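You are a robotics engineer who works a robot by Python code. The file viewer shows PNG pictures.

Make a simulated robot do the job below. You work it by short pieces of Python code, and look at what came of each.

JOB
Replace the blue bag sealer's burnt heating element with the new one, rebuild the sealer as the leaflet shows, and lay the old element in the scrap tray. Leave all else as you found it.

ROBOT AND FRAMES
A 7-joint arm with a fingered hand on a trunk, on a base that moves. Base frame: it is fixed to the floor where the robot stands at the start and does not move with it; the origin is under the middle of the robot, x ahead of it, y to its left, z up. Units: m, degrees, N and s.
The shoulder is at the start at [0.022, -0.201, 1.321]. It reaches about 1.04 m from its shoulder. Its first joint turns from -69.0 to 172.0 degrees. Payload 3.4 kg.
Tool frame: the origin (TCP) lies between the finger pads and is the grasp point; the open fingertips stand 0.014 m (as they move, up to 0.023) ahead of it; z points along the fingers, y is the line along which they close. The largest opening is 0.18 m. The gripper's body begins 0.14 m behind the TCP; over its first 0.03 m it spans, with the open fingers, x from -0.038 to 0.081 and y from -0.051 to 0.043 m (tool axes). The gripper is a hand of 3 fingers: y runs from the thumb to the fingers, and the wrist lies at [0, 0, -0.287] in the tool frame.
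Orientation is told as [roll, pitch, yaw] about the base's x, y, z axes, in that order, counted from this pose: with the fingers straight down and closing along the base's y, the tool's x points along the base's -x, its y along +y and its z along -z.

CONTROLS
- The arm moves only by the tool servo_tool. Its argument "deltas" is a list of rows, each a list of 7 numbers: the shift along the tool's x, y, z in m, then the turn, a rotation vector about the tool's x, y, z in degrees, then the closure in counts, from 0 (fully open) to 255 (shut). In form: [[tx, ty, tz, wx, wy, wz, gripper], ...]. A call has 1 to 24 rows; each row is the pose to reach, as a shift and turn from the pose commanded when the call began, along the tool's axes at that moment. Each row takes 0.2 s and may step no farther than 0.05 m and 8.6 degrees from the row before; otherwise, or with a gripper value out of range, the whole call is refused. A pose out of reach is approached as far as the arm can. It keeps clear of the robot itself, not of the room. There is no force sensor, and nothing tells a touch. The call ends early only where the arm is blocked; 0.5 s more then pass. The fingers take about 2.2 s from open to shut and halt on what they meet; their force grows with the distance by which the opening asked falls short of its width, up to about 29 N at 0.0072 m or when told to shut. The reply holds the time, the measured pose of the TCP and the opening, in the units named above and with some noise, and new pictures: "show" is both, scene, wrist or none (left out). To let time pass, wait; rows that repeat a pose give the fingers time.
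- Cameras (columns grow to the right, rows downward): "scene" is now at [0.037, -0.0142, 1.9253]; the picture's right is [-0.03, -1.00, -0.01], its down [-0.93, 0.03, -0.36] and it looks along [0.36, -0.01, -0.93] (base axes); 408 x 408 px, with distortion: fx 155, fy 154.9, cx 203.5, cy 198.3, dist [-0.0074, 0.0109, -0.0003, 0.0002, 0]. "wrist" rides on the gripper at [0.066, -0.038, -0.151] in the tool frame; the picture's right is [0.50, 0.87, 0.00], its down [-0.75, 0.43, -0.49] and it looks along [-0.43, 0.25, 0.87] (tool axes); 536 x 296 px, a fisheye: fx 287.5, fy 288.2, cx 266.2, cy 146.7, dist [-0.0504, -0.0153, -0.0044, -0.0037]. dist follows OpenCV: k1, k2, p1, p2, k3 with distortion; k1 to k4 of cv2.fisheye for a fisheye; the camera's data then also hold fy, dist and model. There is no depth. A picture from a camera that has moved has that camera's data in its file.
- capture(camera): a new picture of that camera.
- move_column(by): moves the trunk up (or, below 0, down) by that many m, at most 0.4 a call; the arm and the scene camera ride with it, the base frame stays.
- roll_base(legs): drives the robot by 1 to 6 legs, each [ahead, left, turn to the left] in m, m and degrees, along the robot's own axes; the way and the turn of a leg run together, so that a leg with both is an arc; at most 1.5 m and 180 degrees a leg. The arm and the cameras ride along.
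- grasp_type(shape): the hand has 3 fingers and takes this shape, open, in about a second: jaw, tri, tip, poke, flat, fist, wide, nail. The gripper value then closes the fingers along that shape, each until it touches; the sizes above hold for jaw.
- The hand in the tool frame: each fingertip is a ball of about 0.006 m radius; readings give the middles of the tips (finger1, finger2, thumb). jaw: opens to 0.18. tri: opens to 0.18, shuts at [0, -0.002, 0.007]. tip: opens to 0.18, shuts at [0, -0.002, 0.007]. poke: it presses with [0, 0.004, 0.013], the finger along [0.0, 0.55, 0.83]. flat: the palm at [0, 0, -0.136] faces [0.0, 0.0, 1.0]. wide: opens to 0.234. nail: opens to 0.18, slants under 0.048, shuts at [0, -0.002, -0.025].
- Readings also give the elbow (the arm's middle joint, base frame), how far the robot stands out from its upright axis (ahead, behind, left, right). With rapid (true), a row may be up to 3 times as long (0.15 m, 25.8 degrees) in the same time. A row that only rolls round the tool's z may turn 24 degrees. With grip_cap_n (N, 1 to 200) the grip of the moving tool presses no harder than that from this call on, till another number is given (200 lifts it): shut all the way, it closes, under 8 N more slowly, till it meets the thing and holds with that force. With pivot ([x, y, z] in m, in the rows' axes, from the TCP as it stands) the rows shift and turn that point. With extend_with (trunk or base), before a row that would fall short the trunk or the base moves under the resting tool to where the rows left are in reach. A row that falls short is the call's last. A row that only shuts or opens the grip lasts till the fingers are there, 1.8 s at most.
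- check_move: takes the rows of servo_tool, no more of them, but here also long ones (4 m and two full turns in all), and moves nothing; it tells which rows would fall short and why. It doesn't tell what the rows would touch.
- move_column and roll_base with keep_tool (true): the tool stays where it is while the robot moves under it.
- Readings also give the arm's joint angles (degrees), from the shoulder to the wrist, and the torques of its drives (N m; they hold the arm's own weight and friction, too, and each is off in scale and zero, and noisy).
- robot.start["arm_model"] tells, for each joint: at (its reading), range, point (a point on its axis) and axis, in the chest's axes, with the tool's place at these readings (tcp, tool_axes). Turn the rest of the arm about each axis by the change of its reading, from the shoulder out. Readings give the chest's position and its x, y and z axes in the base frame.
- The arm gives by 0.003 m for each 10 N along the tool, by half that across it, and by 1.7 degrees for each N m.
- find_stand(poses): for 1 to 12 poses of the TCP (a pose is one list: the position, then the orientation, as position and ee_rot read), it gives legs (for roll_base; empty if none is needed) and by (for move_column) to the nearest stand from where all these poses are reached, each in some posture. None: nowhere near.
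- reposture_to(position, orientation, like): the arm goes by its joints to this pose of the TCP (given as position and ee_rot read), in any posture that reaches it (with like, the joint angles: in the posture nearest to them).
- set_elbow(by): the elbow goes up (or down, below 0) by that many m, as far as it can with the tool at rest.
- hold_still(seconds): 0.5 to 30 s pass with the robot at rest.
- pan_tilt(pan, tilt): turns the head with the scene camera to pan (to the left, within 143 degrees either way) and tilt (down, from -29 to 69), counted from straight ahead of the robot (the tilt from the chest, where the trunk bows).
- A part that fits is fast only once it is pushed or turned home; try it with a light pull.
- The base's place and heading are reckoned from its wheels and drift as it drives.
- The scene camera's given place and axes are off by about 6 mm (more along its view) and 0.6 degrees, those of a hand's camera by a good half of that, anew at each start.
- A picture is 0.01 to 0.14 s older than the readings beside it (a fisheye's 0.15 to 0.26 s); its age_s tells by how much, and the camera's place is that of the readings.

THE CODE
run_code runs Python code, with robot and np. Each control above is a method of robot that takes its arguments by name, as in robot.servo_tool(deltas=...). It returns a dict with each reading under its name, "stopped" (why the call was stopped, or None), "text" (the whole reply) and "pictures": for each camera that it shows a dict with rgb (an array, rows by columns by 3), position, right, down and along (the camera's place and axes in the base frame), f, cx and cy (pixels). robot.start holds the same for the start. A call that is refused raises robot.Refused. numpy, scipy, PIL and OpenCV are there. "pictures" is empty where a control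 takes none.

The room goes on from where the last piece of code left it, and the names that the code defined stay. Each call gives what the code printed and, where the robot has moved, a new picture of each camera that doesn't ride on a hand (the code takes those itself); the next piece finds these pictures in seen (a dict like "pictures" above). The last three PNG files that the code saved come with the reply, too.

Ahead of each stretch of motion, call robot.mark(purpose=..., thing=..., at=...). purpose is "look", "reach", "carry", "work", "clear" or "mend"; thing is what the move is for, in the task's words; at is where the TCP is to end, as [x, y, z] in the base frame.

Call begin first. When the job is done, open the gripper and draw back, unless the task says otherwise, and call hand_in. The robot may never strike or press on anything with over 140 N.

Request:
begin()

```text
The code runs in /workdir/runs/start0.
time_s: 0.0
position: [0.3209, -0.5707, 1.0832]
ee_rot: [0.0, 0.1, 0.1]
finger_gap: 0.1798
shape: jaw
fingertips: [[0.0826, 0.0476, 0.0071], [-0.0826, 0.0484, 0.0067], [-0.0003, -0.0957, 0.0064]]
joint angles: [72.1, 106.1, -66.6, 123.1, 96.9, -92.1, -71.9]
joint torques: [4.64, 6.6, 9.73, -2.13, -0.89, -0.02, -0.02]
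elbow: [-0.05, -0.5782, 1.3589]
trunk travel left (down, up): [-0.427, 0.116]
robot x, y, heading: [-0.0035, -0.0017, 0.1]
stands out: [0.413, 0.257, 0.239, 0.675]
chest position: [0.0049, -0.0083, 1.3211]
chest axes: [[1.0, 0.0001, -0.0092], [0.0, 1.0, 0.0064], [0.0092, -0.0064, 0.9999]]
head pan, tilt: [-1.8, 68.8]
at 0 s; pictures: scene
```

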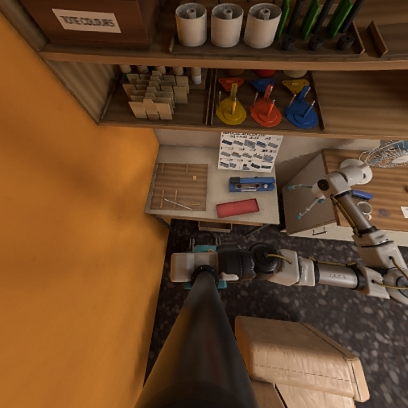

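```python
import numpy as np, cv2
from PIL import Image
print(robot.start.keys())
for k,v in robot.start.items():
    if k not in('pictures','text'): print(k,v)
p=robot.start['pictures']['scene']
print({k:v for k,v in p.items() if k!='rgb'})
im=Image.fromarray(p['rgb']); 
im.crop((130,115,300,245)).resize((1360,1040),Image.LANCZOS).save('a.png')
w=robot.capture(camera='wrist')
print(w['text'])
pw=w['pictures']['wrist']
print({k:v for k,v in pw.items() if k!='rgb'})
Image.fromarray(pw['rgb']).resize((1072,592),Image.LANCZOS).save('b.png')
```

```text
dict_keys(['stopped', 'text', 'time_s', 'position', 'ee_rot', 'finger_gap', 'shape', 'fingertips', 'joint angles', 'joint torques', 'elbow', 'trunk travel left (down, up)', 'robot x, y, heading', 'stands out', 'chest position', 'chest axes', 'head pan, tilt', 'pictures', 'arm_model'])
stopped None
time_s 0.0
position [0.3209, -0.5707, 1.0832]
ee_rot [0.0, 0.1, 0.1]
finger_gap 0.1798
shape jaw
fingertips [[0.0826, 0.0476, 0.0071], [-0.0826, 0.0484, 0.0067], [-0.0003, -0.0957, 0.0064]]
joint angles [72.1, 106.1, -66.6, 123.1, 96.9, -92.1, -71.9]
joint torques [4.64, 6.6, 9.73, -2.13, -0.89, -0.02, -0.02]
elbow [-0.05, -0.5782, 1.3589]
trunk travel left (down, up) [-0.427, 0.116]
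robot x, y, heading [-0.0035, -0.0017, 0.1]
stands out [0.413, 0.257, 0.239, 0.675]
chest position [0.0049, -0.0083, 1.3211]
chest axes [[1.0, 0.0001, -0.0092], [0.0, 1.0, 0.0064], [0.0092, -0.0064, 0.9999]]
head pan, tilt [-1.8, 68.8]
arm_model {'at': [72.05, 106.1, -66.64, 123.07, 96.91, -92.09, -71.95], 'range': [[-66.0, 170.0], [-23.0, 147.0], [-147.0, 147.0], [2.0, 144.0], [-164.0, 164.0], [-115.0, 115.0], [-172.0, 172.0]], 'point': [[0.0189, -0.1176, 0.0013], [0.0189, -0.1925, 0.0018], [-0.0116, -0.3034, 0.0124], [-0.0519, -0.5702, 0.0404], [0.0658, -0.5651, 0.0494], [0.3158, -0.5531, 0.0602], [0.3162, -0.5538, 0.0052]], 'axis': [[-0.0001, -1.0, 0.0064], [-0.3073, -0.0061, -0.9516], [-0.264, -0.9602, 0.0914], [-0.0804, 0.1163, 0.9899], [0.9495, 0.311, 0.0406], [0.3106, -0.9504, 0.0154], [0.0088, -0.0134, -0.9999]], 'slides': [False, False, False, False, False, False, False], 'tcp': [0.3183, -0.5569, -0.2269], 'tool_axes': [[-1.0, -0.0009, -0.0088], [-0.0008, 0.9999, -0.0134], [0.0088, -0.0134, -0.9999]]}
{'position': array([ 0.037 , -0.0142,  1.9253]), 'right': array([-0.0321, -0.9995, -0.0063]), 'down': array([-0.9319,  0.0322, -0.3614]), 'along': array([ 0.3614, -0.0057, -0.9324]), 'f': 155.0, 'cx': 203.5, 'cy': 198.3, 'fy': 154.9, 'dist': array([-0.0074,  0.0109, -0.0003,  0.0002,  0.    ]), 'model': 'radial', 'age_s': 0.041}
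taken
{'position': array([ 0.2556, -0.6101,  1.232 ]), 'right': array([-0.5014,  0.8653,  0.0014]), 'down': array([0.7538, 0.436 , 0.4917]), 'along': array([ 0.4248,  0.2475, -0.8708]), 'f': 287.5, 'cx': 266.2, 'cy': 146.7, 'fy': 288.2, 'dist': array([-0.0504, -0.0153, -0.0044, -0.0037]), 'model': 'fisheye', 'age_s': 0.227}
at 0 s; pictures: a.png, b.png
```

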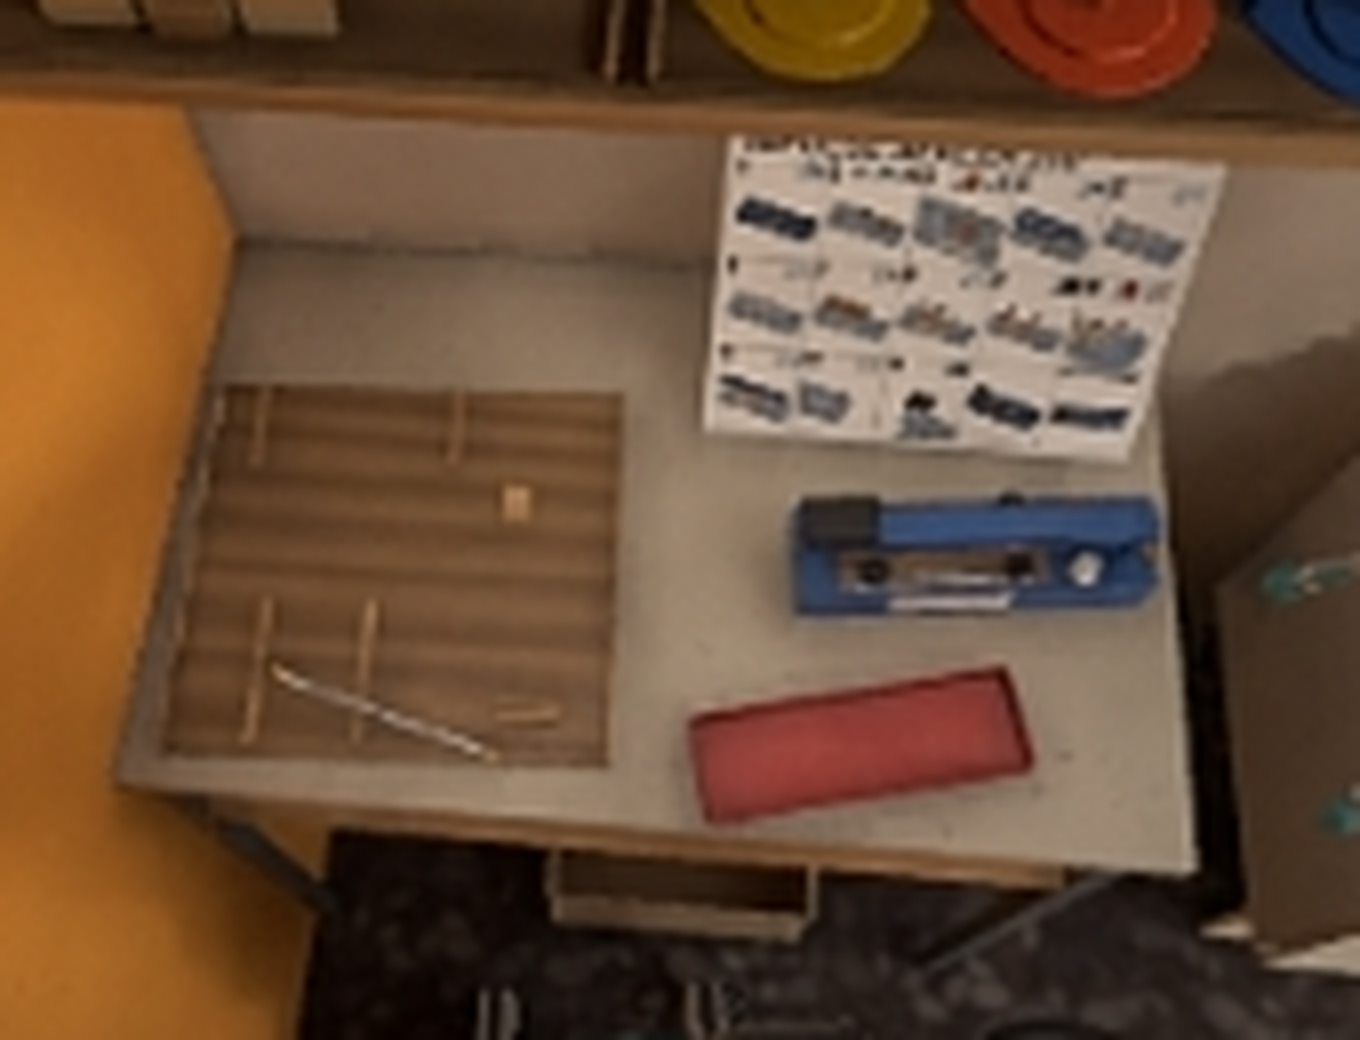

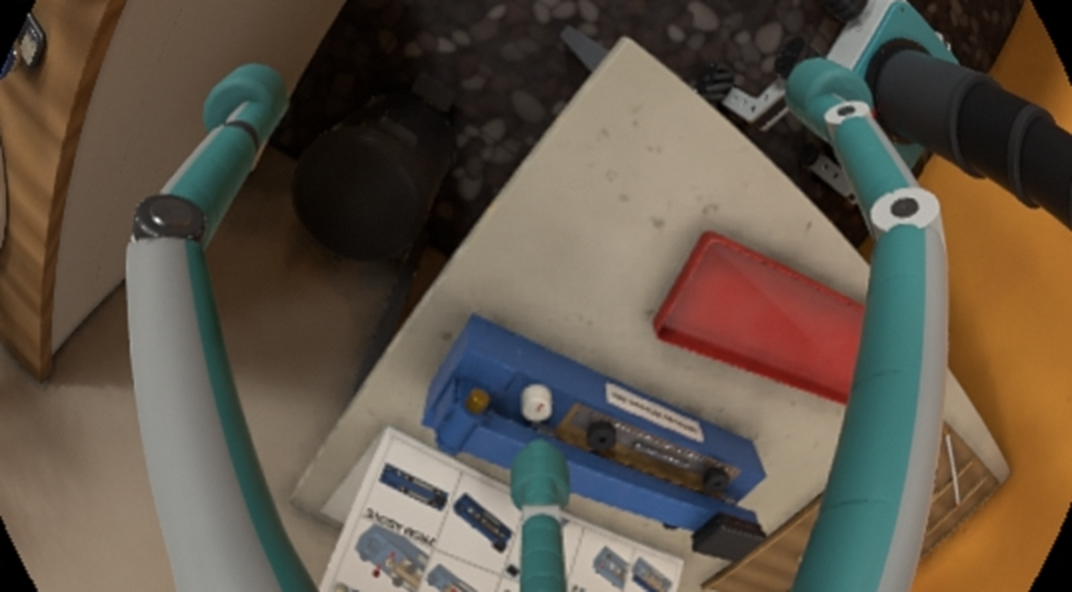

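```python
from scipy.spatial.transform import Rotation as Rot
def camR(p): return np.stack([p['right'],p['down'],p['along']],1)
def Kof(p): return np.array([[p['f'],0,p['cx']],[0,p.get('fy',p['f']),p['cy']],[0,0,1.]])
def ray(p,u,v):
    pt=np.array([[[u,v]]],float)
    if p['model']=='fisheye': n=cv2.fisheye.undistortPoints(pt,Kof(p),np.array(p['dist'],float))[0,0]
    else: n=cv2.undistortPoints(pt,Kof(p),np.array(p['dist'],float))[0,0]
    d=camR(p)@np.array([n[0],n[1],1.]); return d/np.linalg.norm(d)
def proj(p,X):
    X=np.atleast_2d(np.array(X,float)); c=(X-p['position'])@np.linalg.inv(camR(p)).T
    if p['model']=='fisheye':
        r=np.hypot(c[:,0],c[:,1]); th=np.arctan2(r,c[:,2]); k=p['dist']
        td=th*(1+k[0]*th**2+k[1]*th**4+k[2]*th**6+k[3]*th**8); s=td/np.maximum(r,1e-9)
        return np.stack([p['f']*c[:,0]*s+p['cx'],p['fy']*c[:,1]*s+p['cy']],1)
    return cv2.projectPoints(c.reshape(-1,1,3),np.zeros(3),np.zeros(3),Kof(p),np.array(p['dist'],float))[0][:,0]
def onz(p,u,v,z):
    d=ray(p,u,v); return p['position']+d*(z-p['position'][2])/d[2]
def tri(obs):
    A=np.zeros((3,3));b=np.zeros(3)
    for p,u,v in obs:
        d=ray(p,u,v);M=np.eye(3)-np.outer(d,d);A+=M;b+=M@p['position']
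    X=np.linalg.solve(A,b)
    return X,[np.round(proj(p,X)[0]-[u,v],1) for p,u,v in obs]
S0=robot.start['pictures']['scene']; W0=pw
def s(u,v): return (S0,130+(u+.5)/8-.5,115+(v+.5)/8-.5)
def w_(u,v): return (W0,(u+.5)/2-.5,(v+.5)/2-.5)
np.set_printoptions(precision=4,suppress=True)
print('table corner',tri([s(1196,872),w_(626,38)]))
print('table corner L',tri([s(112,780),w_(1010,472)]))
print('white knob',tri([s(1086,568),w_(537,405)]))
print('nut R',tri([s(1020,566),w_(601,437)]))
print('nut L',tri([s(872,573),w_(716,480)]))
print('tray',tri([s(1032,768),w_(708,232)]),tri([s(1005,665),w_(655,325)]))
print('leaflet',tri([s(1130,462),w_(388,428)]),tri([s(703,432),w_(684,560)]))
```

```text
table corner (array([ 0.2458, -0.5441,  0.8465]), [array([0.1, 0.2]), array([-0.2,  0.8])])
table corner L (array([0.3581, 0.4244, 0.8218]), [array([0.1, 1.6]), array([-1.6,  3. ])])
white knob (array([ 0.5056, -0.468 ,  0.9067]), [array([-0.4,  1.3]), array([-3.9,  4.8])])
nut R (array([ 0.5082, -0.408 ,  0.9092]), [array([-0.3,  1.3]), array([-3.7,  4.7])])
nut L (array([ 0.51  , -0.2763,  0.9022]), [array([-0.2,  1.2]), array([-2.8,  3.8])])
tray (array([ 0.3374, -0.4138,  0.8515]), [array([0.2, 1. ]), array([-2. ,  4.3])]) (array([ 0.4305, -0.4019,  0.8528]), [array([-0. ,  1.7]), array([-4.1,  6.9])])
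leaflet (array([ 0.6416, -0.5509,  0.8555]), [array([-0.8,  1.3]), array([-4.4,  4. ])]) (array([ 0.6998, -0.1381,  0.8389]), [array([-0.4,  1.4]), array([-2.9,  3.5])])
at 0 s; pictures: none, as the robot has not moved
```

```python
ims=[robot.capture(camera='scene')['pictures']['scene']['rgb'].astype(float) for i in range(8)]
av=np.mean(ims,0).astype(np.uint8)
Image.fromarray(av).resize((1224,1224),Image.LANCZOS).save('a.png')
ims=[robot.capture(camera='wrist')['pictures']['wrist']['rgb'].astype(float) for i in range(8)]
avw=np.mean(ims,0).astype(np.uint8)
Image.fromarray(avw).crop((150,130,420,296)).resize((1350,830),Image.LANCZOS).rotate(180).save('b.png')
Image.fromarray(av).crop((210,125,290,205)).resize((1120,1120),Image.LANCZOS).save('c.png')
for nm,(u,v) in dict(leafTL=(730,138),leafTR=(1228,165),leafBL=(703,432),leafBR=(1130,462),backL=(236,238),back=(700,268),boardFL=(165,757),boardFR=(607,767),boardBR=(624,393),boardBL=(225,385),elA=(277,670),elB=(495,757)).items():
    print(nm,onz(*s(u,v),0.845),ray(*s(u,v)))
```

```text
leafTL [ 1.0897 -0.1964  0.845 ] [ 0.6929 -0.1199 -0.711 ]
leafTR [ 1.0302 -0.7435  0.845 ] [ 0.6061 -0.445  -0.6592]
leafBL [ 0.7093 -0.1415  0.845 ] [ 0.5257 -0.0995 -0.8448]
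leafBR [ 0.6595 -0.5645  0.845 ] [ 0.4567 -0.4038 -0.7927]
backL [0.9711 0.3483 0.845 ] [ 0.634   0.246  -0.7332]
back [ 0.9123 -0.1514  0.845 ] [ 0.6265 -0.0982 -0.7732]
boardFL [0.3839 0.3709 0.845 ] [ 0.2895  0.3214 -0.9016]
boardFR [ 0.3608 -0.0318  0.845 ] [ 0.2871 -0.0156 -0.9578]
boardBR [ 0.7584 -0.0638  0.845 ] [ 0.5549 -0.0381 -0.831 ]
boardBL [0.7831 0.346  0.845 ] [ 0.548   0.2646 -0.7935]
elA [0.4658 0.2736 0.845 ] [ 0.3581  0.2403 -0.9022]
elB [0.3737 0.0697 0.845 ] [ 0.2968  0.074  -0.9521]
at 0 s; pictures: a.png, b.png, c.png
```

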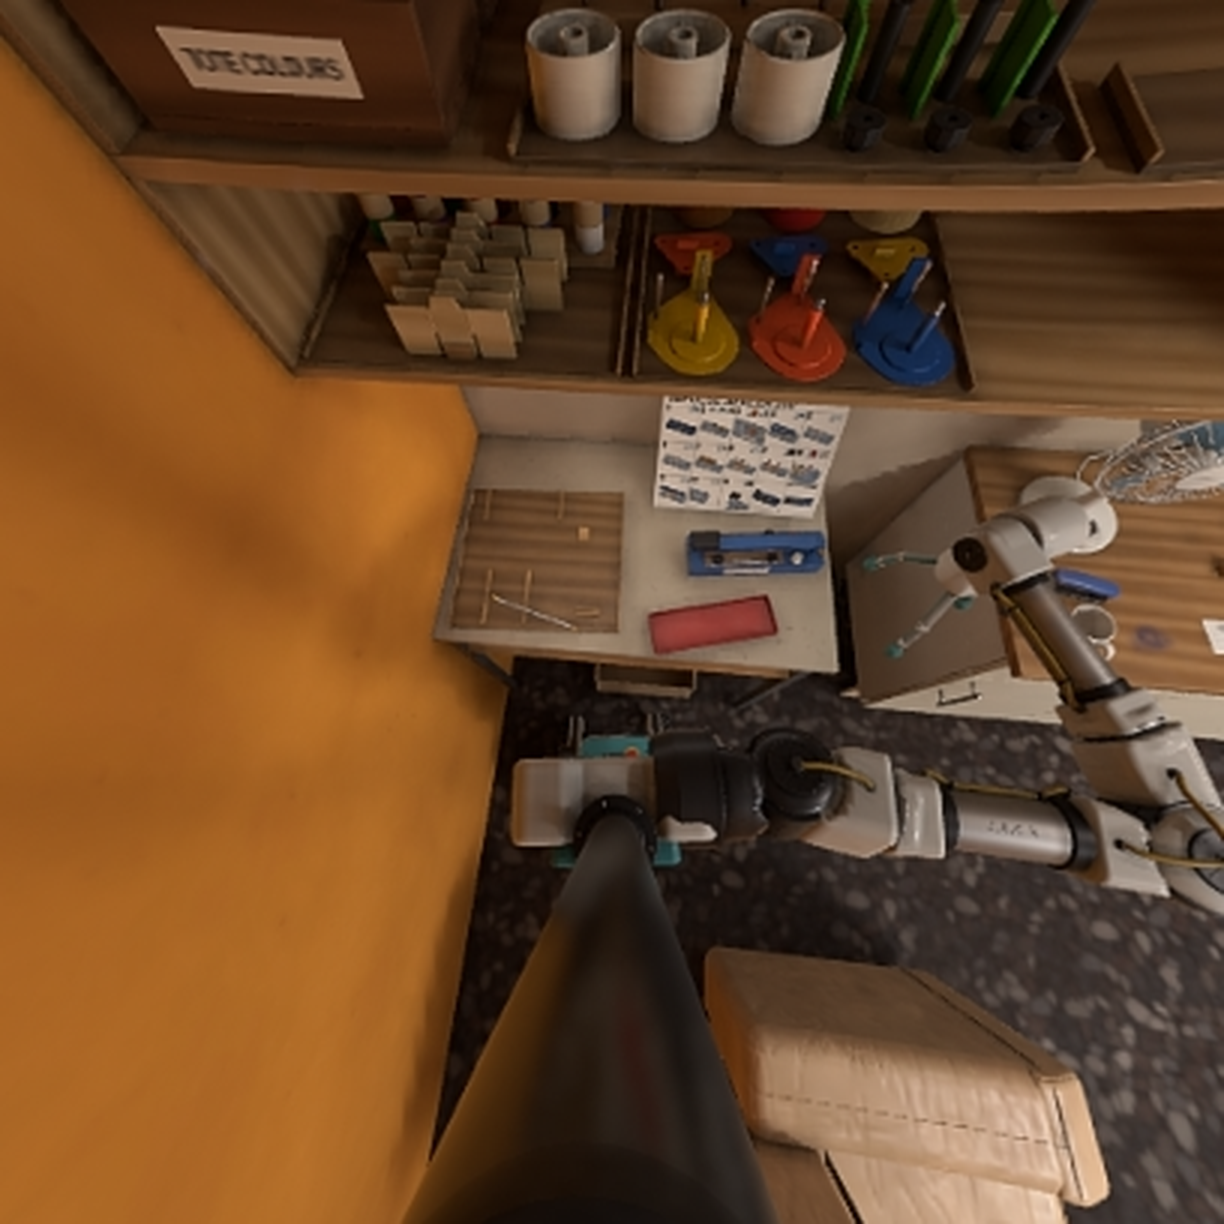

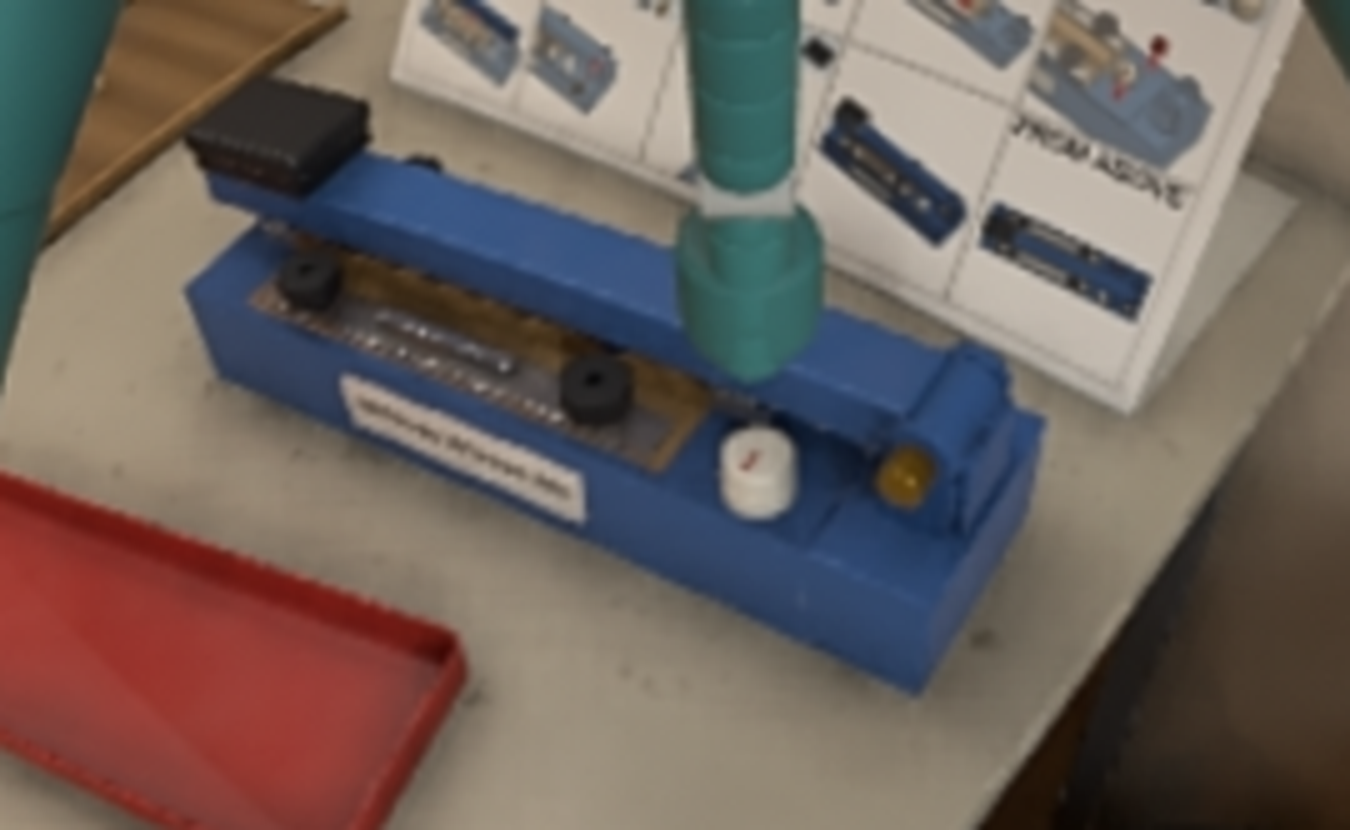

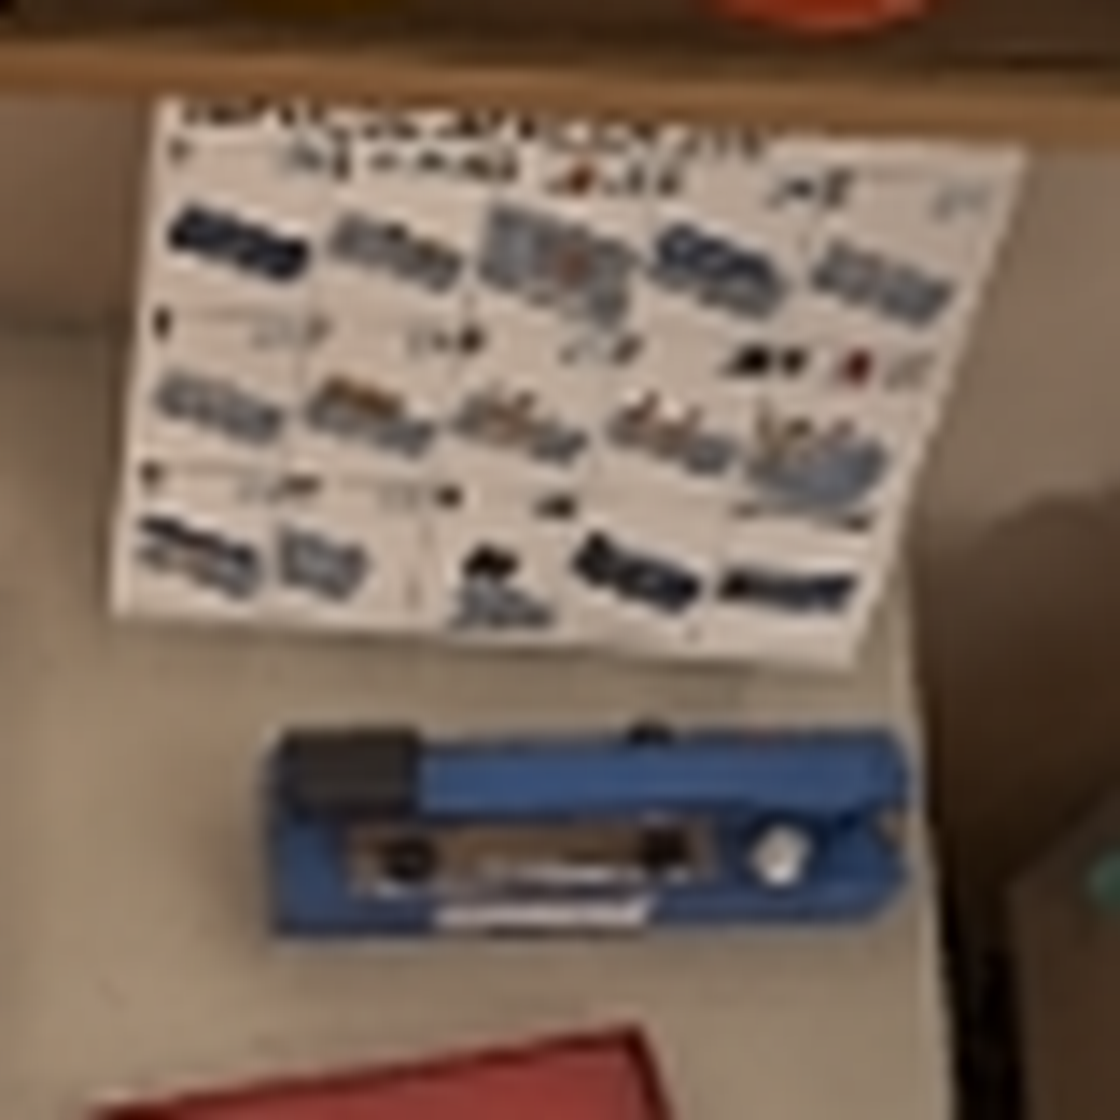

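```python
def s3(u,v): return (S0,(u+.5)/3-.5,(v+.5)/3-.5)
A=onz(*s3(434,637),0.845);B=onz(*s3(480,435),0.845);print(A,B)
A0=onz(*s3(514,660),0.0);B0=onz(*s3(440,1100),0.0);print('wall floor',A0,B0)
def onplane(p,u,v,P,n):
    d=ray(p,u,v);return p['position']+d*((P-p['position'])@n)/(d@n)
t=(A0-B0);t/=np.linalg.norm(t);n=np.array([-t[1],t[0],0])
for nm,uv in dict(low=(295,374),up=(112,158),lowback=(462,388)).items(): print(nm,onplane(*s3(*uv),A0,n))
L=onplane(*s3(295,374),A0,n)
print(onz(*s3(1220,412),L[2]),onz(*s3(760,390),L[2]))
R0=np.diag([-1.,1,-1])
def R_of(rpy): return Rot.from_euler('xyz',rpy,degrees=True).as_matrix()@R0
def rpy_of(R): return Rot.from_matrix(R@R0.T).as_euler('xyz',degrees=True)
Rs=R_of(robot.start['ee_rot'])
CAMR=Rs.T@camR(W0); CAMP=Rs.T@(W0['position']-np.array(robot.start['position']))
print(CAMR.T,CAMP)
# cabinet on the right
for z in (0.8,0.9,1.0,1.1,1.2): print(z,onz(*s3(968,448),z),onz(*s3(1014,677),z))
print('floor cab',onz(*s3(860,705),0.0),onz(*s3(846,570),0.0))
```

```text
[0.3639 0.4115 0.845 ] [0.9671 0.3427 0.845 ]
wall floor [0.5071 0.3949 0.    ] [-0.8828  0.5622  0.    ]
low [0.5451 0.3903 1.4616]
up [0.5382 0.3912 1.687 ]
lowback [0.9634 0.34   1.0229]
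[ 0.4311 -0.7653  1.4616] [ 0.4947 -0.2175  1.4616]
[[ 0.4999  0.8662 -0.0005]
 [-0.7537  0.4347 -0.493 ]
 [-0.4268  0.2468  0.8701]] [ 0.0656 -0.0393 -0.1487]
0.8 [ 0.9033 -1.0838  0.8   ] [ 0.2292 -0.9857  0.8   ]
0.9 [ 0.8263 -0.9888  0.9   ] [ 0.2121 -0.8994  0.9   ]
1.0 [ 0.7493 -0.8937  1.    ] [ 0.1951 -0.8131  1.    ]
1.1 [ 0.6723 -0.7987  1.1   ] [ 0.178  -0.7267  1.1   ]
1.2 [ 0.5953 -0.7036  1.2   ] [ 0.1609 -0.6404  1.2   ]
floor cab [ 0.2729 -1.0192  0.    ] [ 0.8722 -1.0909  0.    ]
at 0 s; pictures: none, as the robot has not moved
```

```python
import pickle,os
CAMP=np.array([0.066,-0.038,-0.151])
class St: pass
st=St(); st.p=np.array(robot.start['position']); st.R=R_of(robot.start['ee_rot']); st.g=0; st.last=robot.start
def rows_for(way,step=0.035,astep=6.5):
    """way: list of (pos,R,grip[,step]); returns absolute poses"""
    out=[];p,R,g=st.p.copy(),st.R.copy(),st.g
    for wp in way:
        p2=p if wp[0] is None else np.array(wp[0],float);R2=R if wp[1] is None else wp[1];g2=g if wp[2] is None else wp[2]
        sp=wp[3] if len(wp)>3 else step
        rv=Rot.from_matrix(R.T@R2).as_rotvec()
        n=max(1,int(np.ceil(np.linalg.norm(p2-p)/sp-1e-6)),int(np.ceil(np.degrees(np.linalg.norm(rv))/astep-1e-6)))
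        for i in range(1,n+1):
            f=i/n; out.append((p+(p2-p)*f,R@Rot.from_rotvec(rv*f).as_matrix(),g+(g2-g)*f))
        p,R,g=p2,R2,g2
    return out
def rel(poses):
    return [[*map(float,st.R.T@(p-st.p)),*map(float,np.degrees(Rot.from_matrix(st.R.T@R).as_rotvec())),float(round(g,1))] for p,R,g in poses]
def report(r):
    print('t',r['time_s'],'pos',r['position'],'rot',r['ee_rot'],'gap',r['finger_gap'],'stopped',r['stopped'],'| err mm',np.round((np.array(r['position'])-st.p)*1000,1),'elbow',r['elbow'],'q',r['joint angles'])
def run(poses,show='none',quiet=False,**kw):
    r=None
    while poses:
        ch,poses=poses[:24],poses[24:]
        r=robot.servo_tool(deltas=rel(ch),show=show if not poses else 'none',**kw)
        st.last=r
        if r['stopped']:
            print('STOPPED',r['text']); st.p=np.array(r['position']);st.R=R_of(r['ee_rot']);st.g=ch[-1][2];return r
        st.p,st.R,st.g=ch[-1]
    if not quiet: report(r)
    return r
def go(way,step=0.035,astep=6.5,**kw): return run(rows_for(way,step,astep),**kw)
def chk(way):
    ps=rows_for(way,0.08,15)
    print(robot.check_move(deltas=rel(ps[:24]))['text'])
PICS={}
def snap(name,cam='wrist',n=6):
    ps=[robot.capture(camera=cam)['pictures'][cam] for i in range(n+1)][1:]
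    p=dict(ps[-1]); p['rgb']=np.mean([q['rgb'].astype(float) for q in ps],0)
    for k in('position','right','down','along'): p[k]=np.mean([q[k] for q in ps],0)
    PICS[name]=p; return p
def show(p,fn,box=None,k=2.5,rot=0,gamma=1.0):
    a=np.clip(p['rgb'],0,255).astype(float)
    if gamma!=1: a=255*(a/255)**gamma
    im=Image.fromarray(a.astype(np.uint8))
    if box: im=im.crop(box)
    im=im.resize((int(im.width*k),int(im.height*k)),Image.LANCZOS)
    if rot: im=im.rotate(rot,expand=True)
    im.save(fn)
def rect(p,O,ex,ey,w,h,ppm):
    """image of plane: origin top-left O, ex right, ey down"""
    xs,ys=np.meshgrid((np.arange(int(w*ppm))+.5)/ppm,(np.arange(int(h*ppm))+.5)/ppm)
    X=np.array(O)+xs.reshape(-1,1)*np.array(ex)+ys.reshape(-1,1)*np.array(ey)
    uv=proj(p,X).reshape(*xs.shape,2).astype(np.float32)
    return np.clip(cv2.remap(p['rgb'].astype(np.float32),uv[...,0],uv[...,1],cv2.INTER_LANCZOS4),0,255).astype(np.uint8)
def pose_cam(cpos,along,down):
    along=np.array(along,float);along/=np.linalg.norm(along);down=np.array(down,float);down-=along*(down@along);down/=np.linalg.norm(down)
    Rc=np.stack([np.cross(down,along),down,along],1);R=Rot.from_matrix(Rc@CAMR.T).as_matrix()
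    return np.array(cpos)-R@CAMP,R
ang=np.radians(-7);fw=np.array([np.cos(ang),np.sin(ang),0]);lf=np.array([-np.sin(ang),np.cos(ang),0]);Z=np.array([0,0,1.])
tl=np.radians(28);Lup=fw*np.sin(tl)+Z*np.cos(tl);Ln=-fw*np.cos(tl)+Z*np.sin(tl)
Lc=np.array([0.672,-0.347,0.845])+Lup*0.15
dirn=fw*np.cos(np.radians(33))-Z*np.sin(np.radians(33))
P1,R1=pose_cam(Lc-dirn*0.29,dirn,Z);print(P1,rpy_of(R1),'wrist',P1+R1@[0,0,-.287])
for f in robot.start['fingertips']:
    q=P1+R1@f;print(q,(q-Lc)@Ln)
chk([(P1,R1,0)])
```

```text
[ 0.6367 -0.3428  1.0365] [ 14.54   -23.5571 -40.0443] wrist [ 0.5053 -0.3265  1.2912]
[ 0.6079 -0.2562  1.0082] 0.1425187958771404
[ 0.7241 -0.3529  1.0747] 0.06153808921687377
[ 0.5876 -0.4205  1.0089] 0.14306589673852518
every row is in reach
fingertips at the last pose, as now bent (base frame): [[0.607, -0.255, 1.009], [0.723, -0.353, 1.076], [0.586, -0.42, 1.009]]
at 0 s; pictures: scene
```

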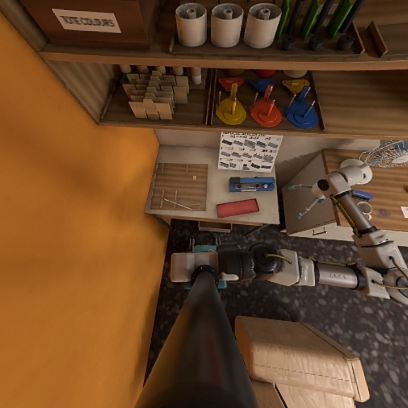

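```python
def sc(u,v): return (S0,210+(u+.5)/14-.5,125+(v+.5)/14-.5)
def wc(u,v): return (W0,150+(1350-u-.5)/5-.5,130+(830-v-.5)/5-.5)
print(tri([sc(420,735),wc(368,105)]));print(tri([sc(285,735),wc(262,82)]));print(tri([sc(290,795),wc(188,135)]))
print(tri([sc(275,935),wc(225,380)]),tri([sc(895,740),wc(995,355)]))
```

```text
(array([ 0.5575, -0.2775,  0.9511]), [array([-0.4,  1.3]), array([-3.4,  4.1])])
(array([ 0.5643, -0.2113,  0.9425]), [array([-0.3,  1.3]), array([-3.1,  3.9])])
(array([ 0.5264, -0.21  ,  0.9449]), [array([-0.3,  1.7]), array([-3.8,  5. ])])
(array([ 0.4982, -0.2174,  0.8353]), [array([-0.1,  1.4]), array([-2.9,  4.4])]) (array([ 0.5538, -0.5215,  0.9394]), [array([-0.6,  1.1]), array([-4.2,  4. ])])
at 0 s; pictures: none, as the robot has not moved
```

```python
robot.mark(purpose='look',thing='leaflet',at=P1.tolist())
r=go([(P1,R1,0)])
p=snap('leaf1');show(p,'a.png',k=3,rot=180)
```

```text
t 3.6 pos [0.6388, -0.3424, 1.038] rot [14.5, -23.5, -40.2] gap 0.1798 stopped None | err mm [2.1 0.4 1.5] elbow [0.209, -0.5337, 1.2561] q [68.7, 64.0, -71.7, 116.4, 57.1, -78.5, -0.5]
at 4 s; pictures: scene, a.png
```

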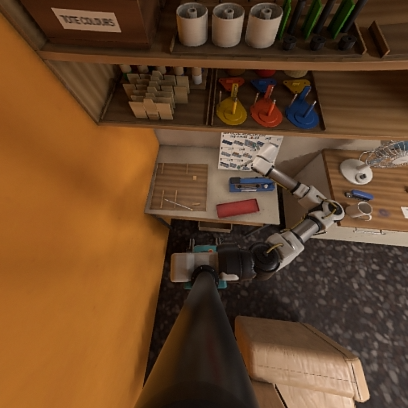

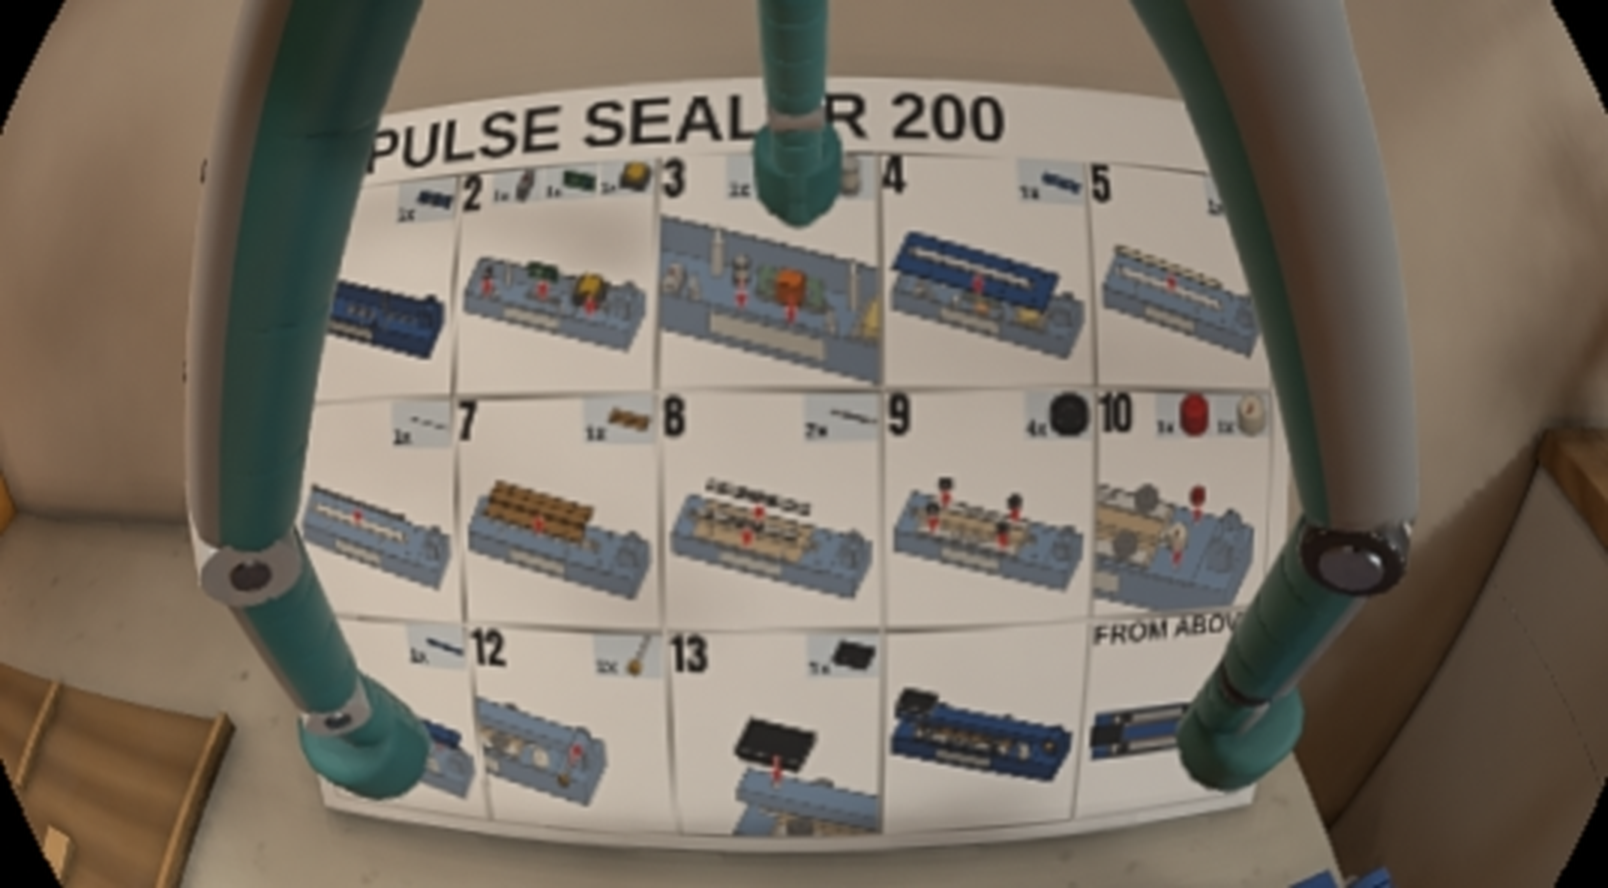

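```python
p=snap('leaf1',n=16)
def crop180(p,box,k,fn,sharp=True):
    # box in the 3x rotated picture
    x0,y0,x1,y1=[int(round(b/3)) for b in box]
    a=p['rgb'][::-1,::-1][y0:y1,x0:x1].astype(np.float32)
    a=cv2.resize(a,None,fx=k,fy=k,interpolation=cv2.INTER_LANCZOS4)
    if sharp: a=a+1.0*(a-cv2.GaussianBlur(a,(0,0),k*0.9))
    Image.fromarray(np.clip(a*1.15,0,255).astype(np.uint8)).save(fn)
crop180(p,(290,385,890,640),8,'a.png')
crop180(p,(860,385,1300,640),10,'b.png')
crop180(p,(380,615,900,850),9,'c.png')
```

```text
at 4 s; pictures: a.png, b.png, c.png
```

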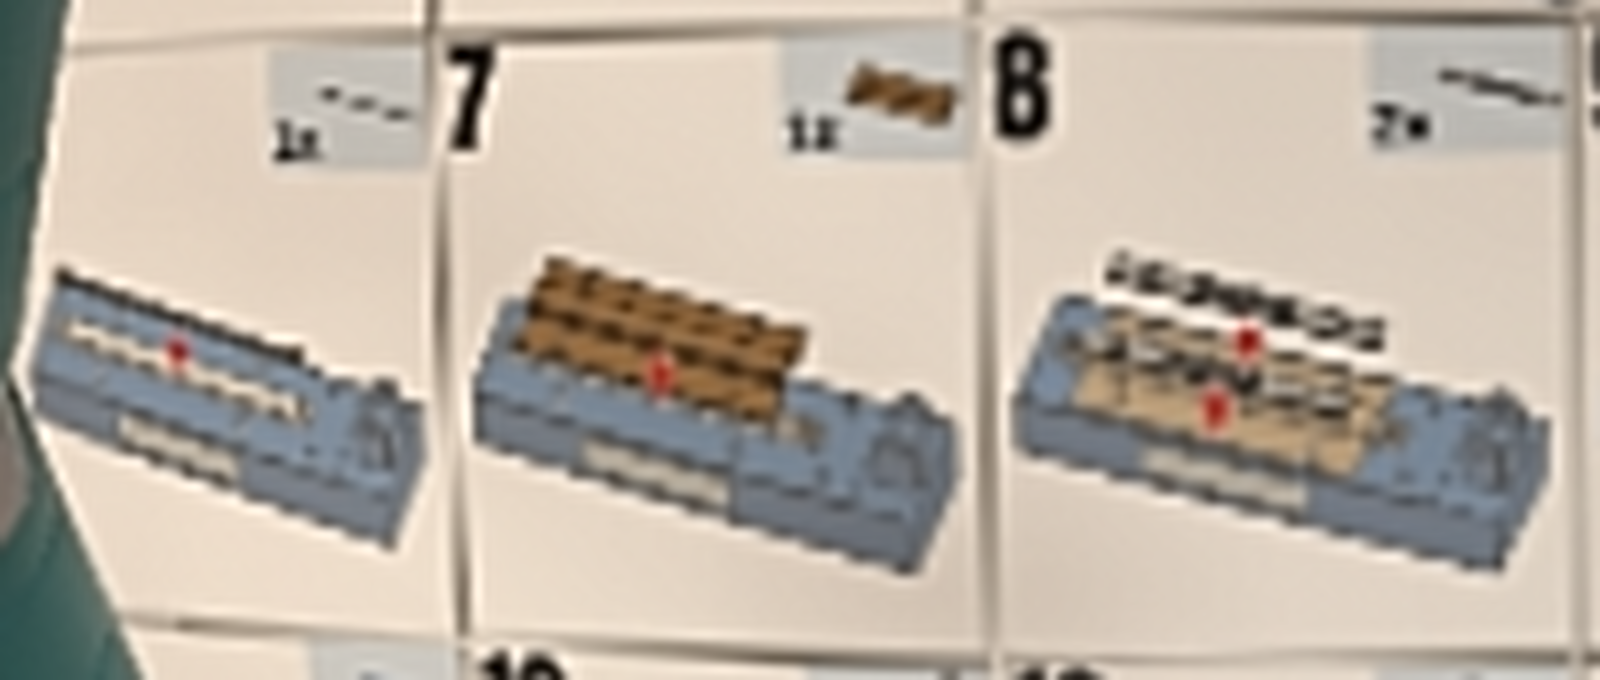

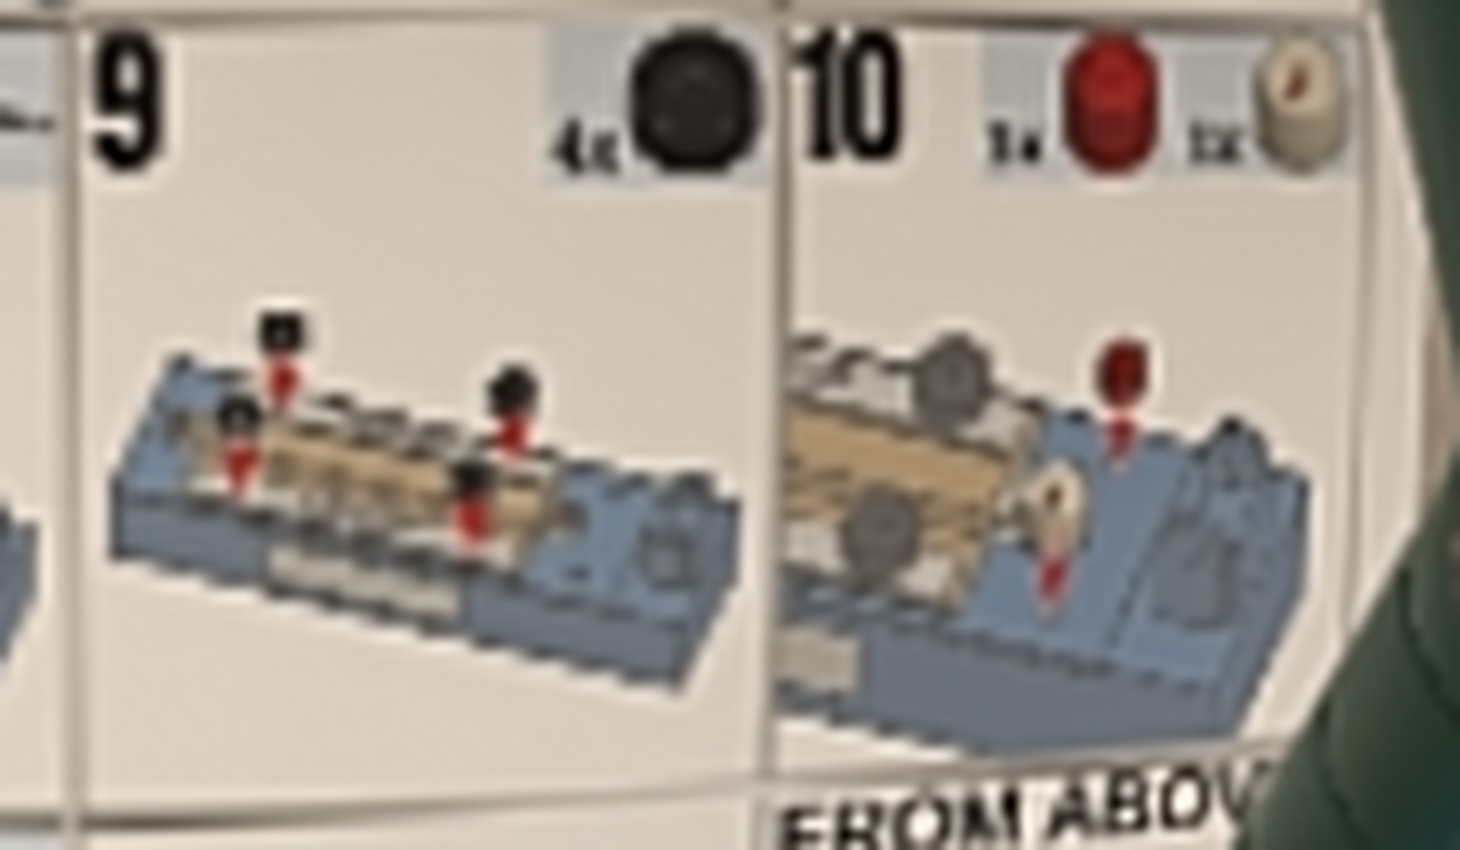

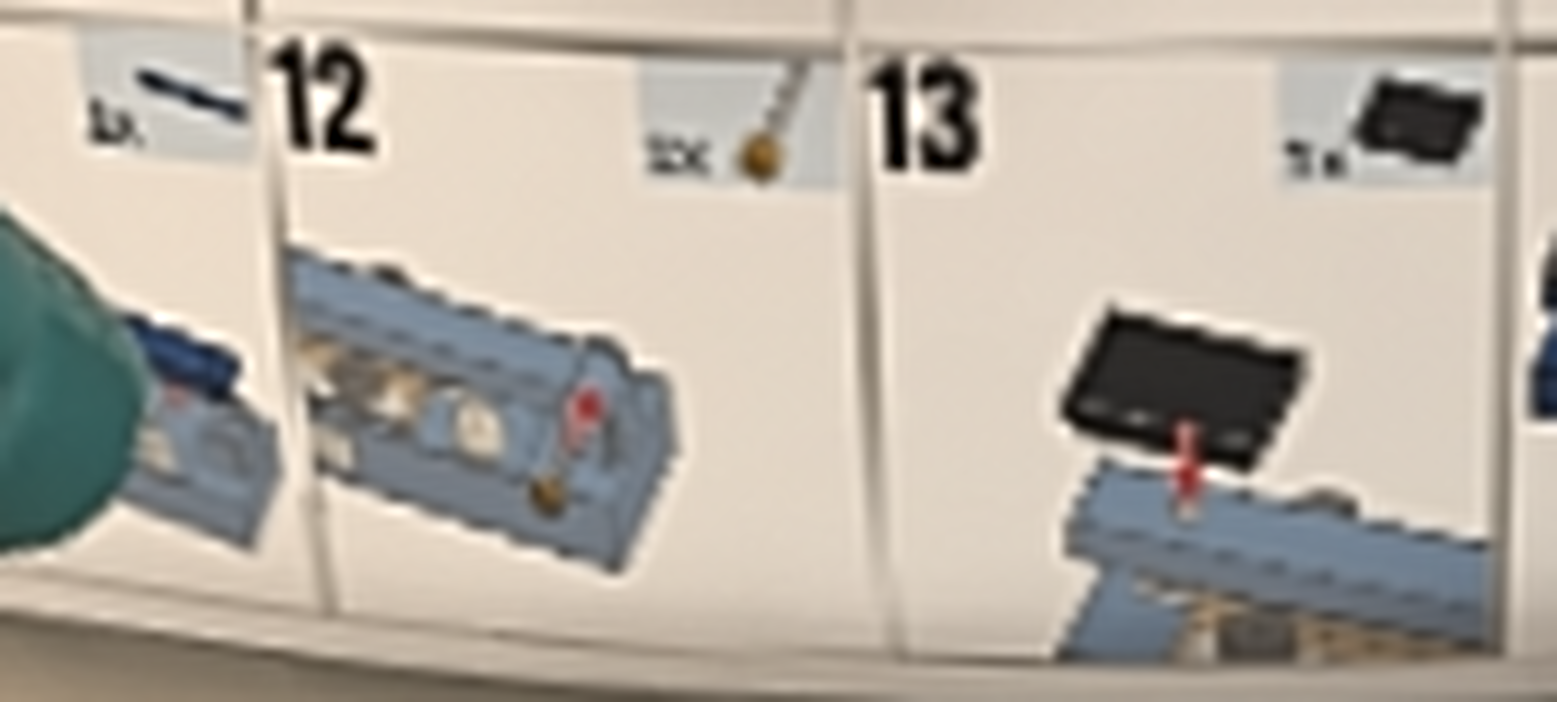

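```python
def Rz(yaw): return R_of([0,0,yaw])
P2=np.array([0.555,-0.365,1.0])
robot.mark(purpose='look',thing='bag sealer',at=P2.tolist())
r=go([(P2,Rz(-30),0)])
p=snap('s1',n=10);show(p,'a.png',k=3,rot=180)
```

```text
t 5.2 pos [0.557, -0.3649, 0.9989] rot [-0.1, 0.0, -30.1] gap 0.1798 stopped None | err mm [ 2.   0.1 -1.1] elbow [0.2247, -0.526, 1.2626] q [72.2, 61.5, -71.1, 105.8, 82.1, -95.1, -17.3]
at 5 s; pictures: scene, a.png
```

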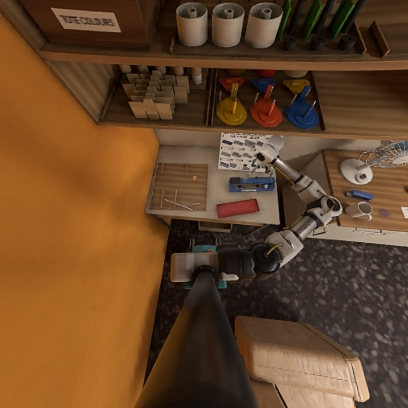

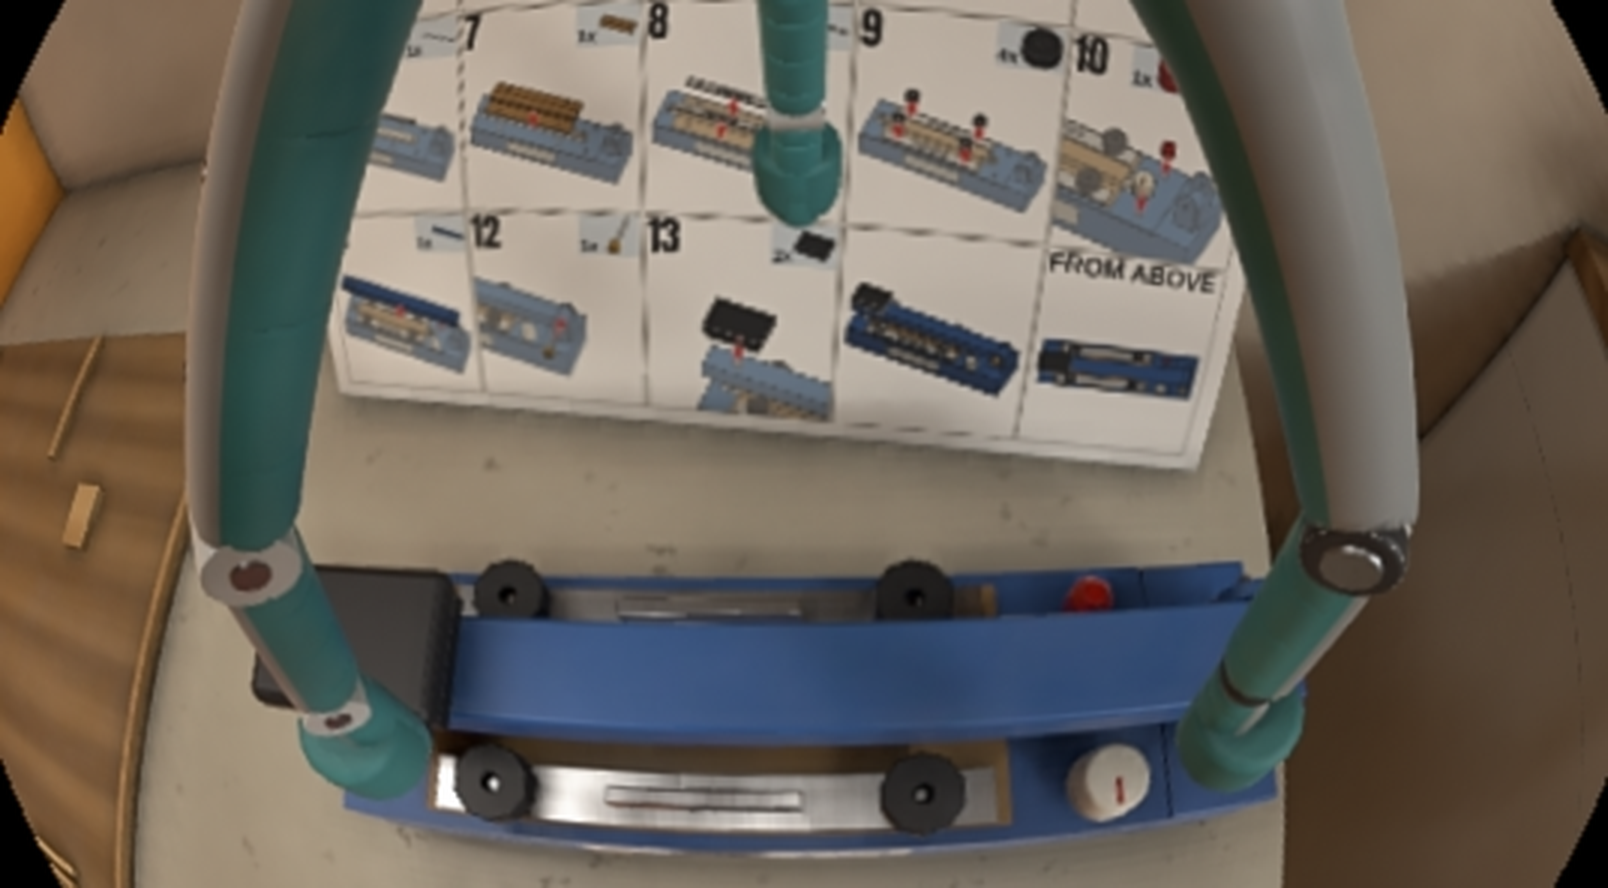

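```python
from PIL import ImageDraw
def flip(p):
    if p.get('flipped'): return p
    q=dict(p);q['rgb']=p['rgb'][::-1,::-1].copy();q['right']=-p['right'];q['down']=-p['down'];q['cx']=535-p['cx'];q['cy']=295-p['cy'];q['flipped']=True;return q
_snap=snap
def snap(name,n=8):
    robot.capture(camera='wrist')
    rs=[robot.capture(camera='wrist') for i in range(n)]
    ps=[r['pictures']['wrist'] for r in rs]
    p=dict(ps[-1]); p['rgb']=np.mean([q['rgb'].astype(float) for q in ps],0)
    for k in('position','right','down','along'): p[k]=np.mean([q[k] for q in ps],0)
    p['sd']=np.std([q['position'] for q in ps],0)
    p['cmd']=(st.p.copy(),st.R.copy(),st.g);p['read']={k:v for k,v in st.last.items() if k not in('pictures','text')}
    p=flip(p);PICS[name]=p; return p
W0['rgb']=avw.astype(float);PICS['w0']=flip(W0)
for k in('leaf1','s1'): PICS[k]=flip(PICS[k])
def view(p,fn,box=None,k=3,gain=1.0,gamma=1.0,pts=None,lines=None,tick=20):
    if isinstance(p,str): p=PICS[p]
    a=np.clip(255*(np.clip(p['rgb'].astype(float)*gain,0,255)/255)**gamma,0,255).astype(np.uint8)
    if box is None: box=(0,0,a.shape[1],a.shape[0])
    im=Image.fromarray(a).crop(box);im=im.resize((int(im.width*k),int(im.height*k)),Image.BICUBIC);d=ImageDraw.Draw(im)
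    f=lambda u,v:((u-box[0]+.5)*k-.5,(v-box[1]+.5)*k-.5)
    for u in range((box[0]//tick+1)*tick,box[2],tick):
        x,_=f(u,0);d.line([x,0,x,8],fill=(255,255,0));d.text((x+2,8),str(u),fill=(255,255,0))
    for v in range((box[1]//tick+1)*tick,box[3],tick):
        _,y=f(0,v);d.line([0,y,8,y],fill=(255,255,0));d.text((10,y-5),str(v),fill=(255,255,0))
    if pts is not None:
        for u,v in proj(p,pts):
            x,y=f(u,v);d.line([x-5,y,x+5,y],fill=(0,255,0));d.line([x,y-5,x,y+5],fill=(0,255,0))
    if lines is not None:
        for L in lines:
            d.line([f(u,v) for u,v in proj(p,L)],fill=(255,0,255))
    im.save(fn);view.last=(box,k)
def px(box,k,x,y): return (box[0]+(x+.5)/k-.5,box[1]+(y+.5)/k-.5)
p=snap('s1',12);print(p['sd'],p['position'],st.p+st.R@CAMP)
c=robot.capture(camera='wrist');print(c.keys())
view('s1','a.png',(100,170,280,296),8)
view('s1','b.png',(270,170,450,296),8)
view('w0','c.png',(140,10,340,150),7,gamma=0.8)
```

```text
[0. 0. 0.] [ 0.4806 -0.3658  1.1505] [ 0.4788 -0.3649  1.151 ]
dict_keys(['stopped', 'text', 'taken', 'pictures'])
at 5 s; pictures: a.png, b.png, c.png
```

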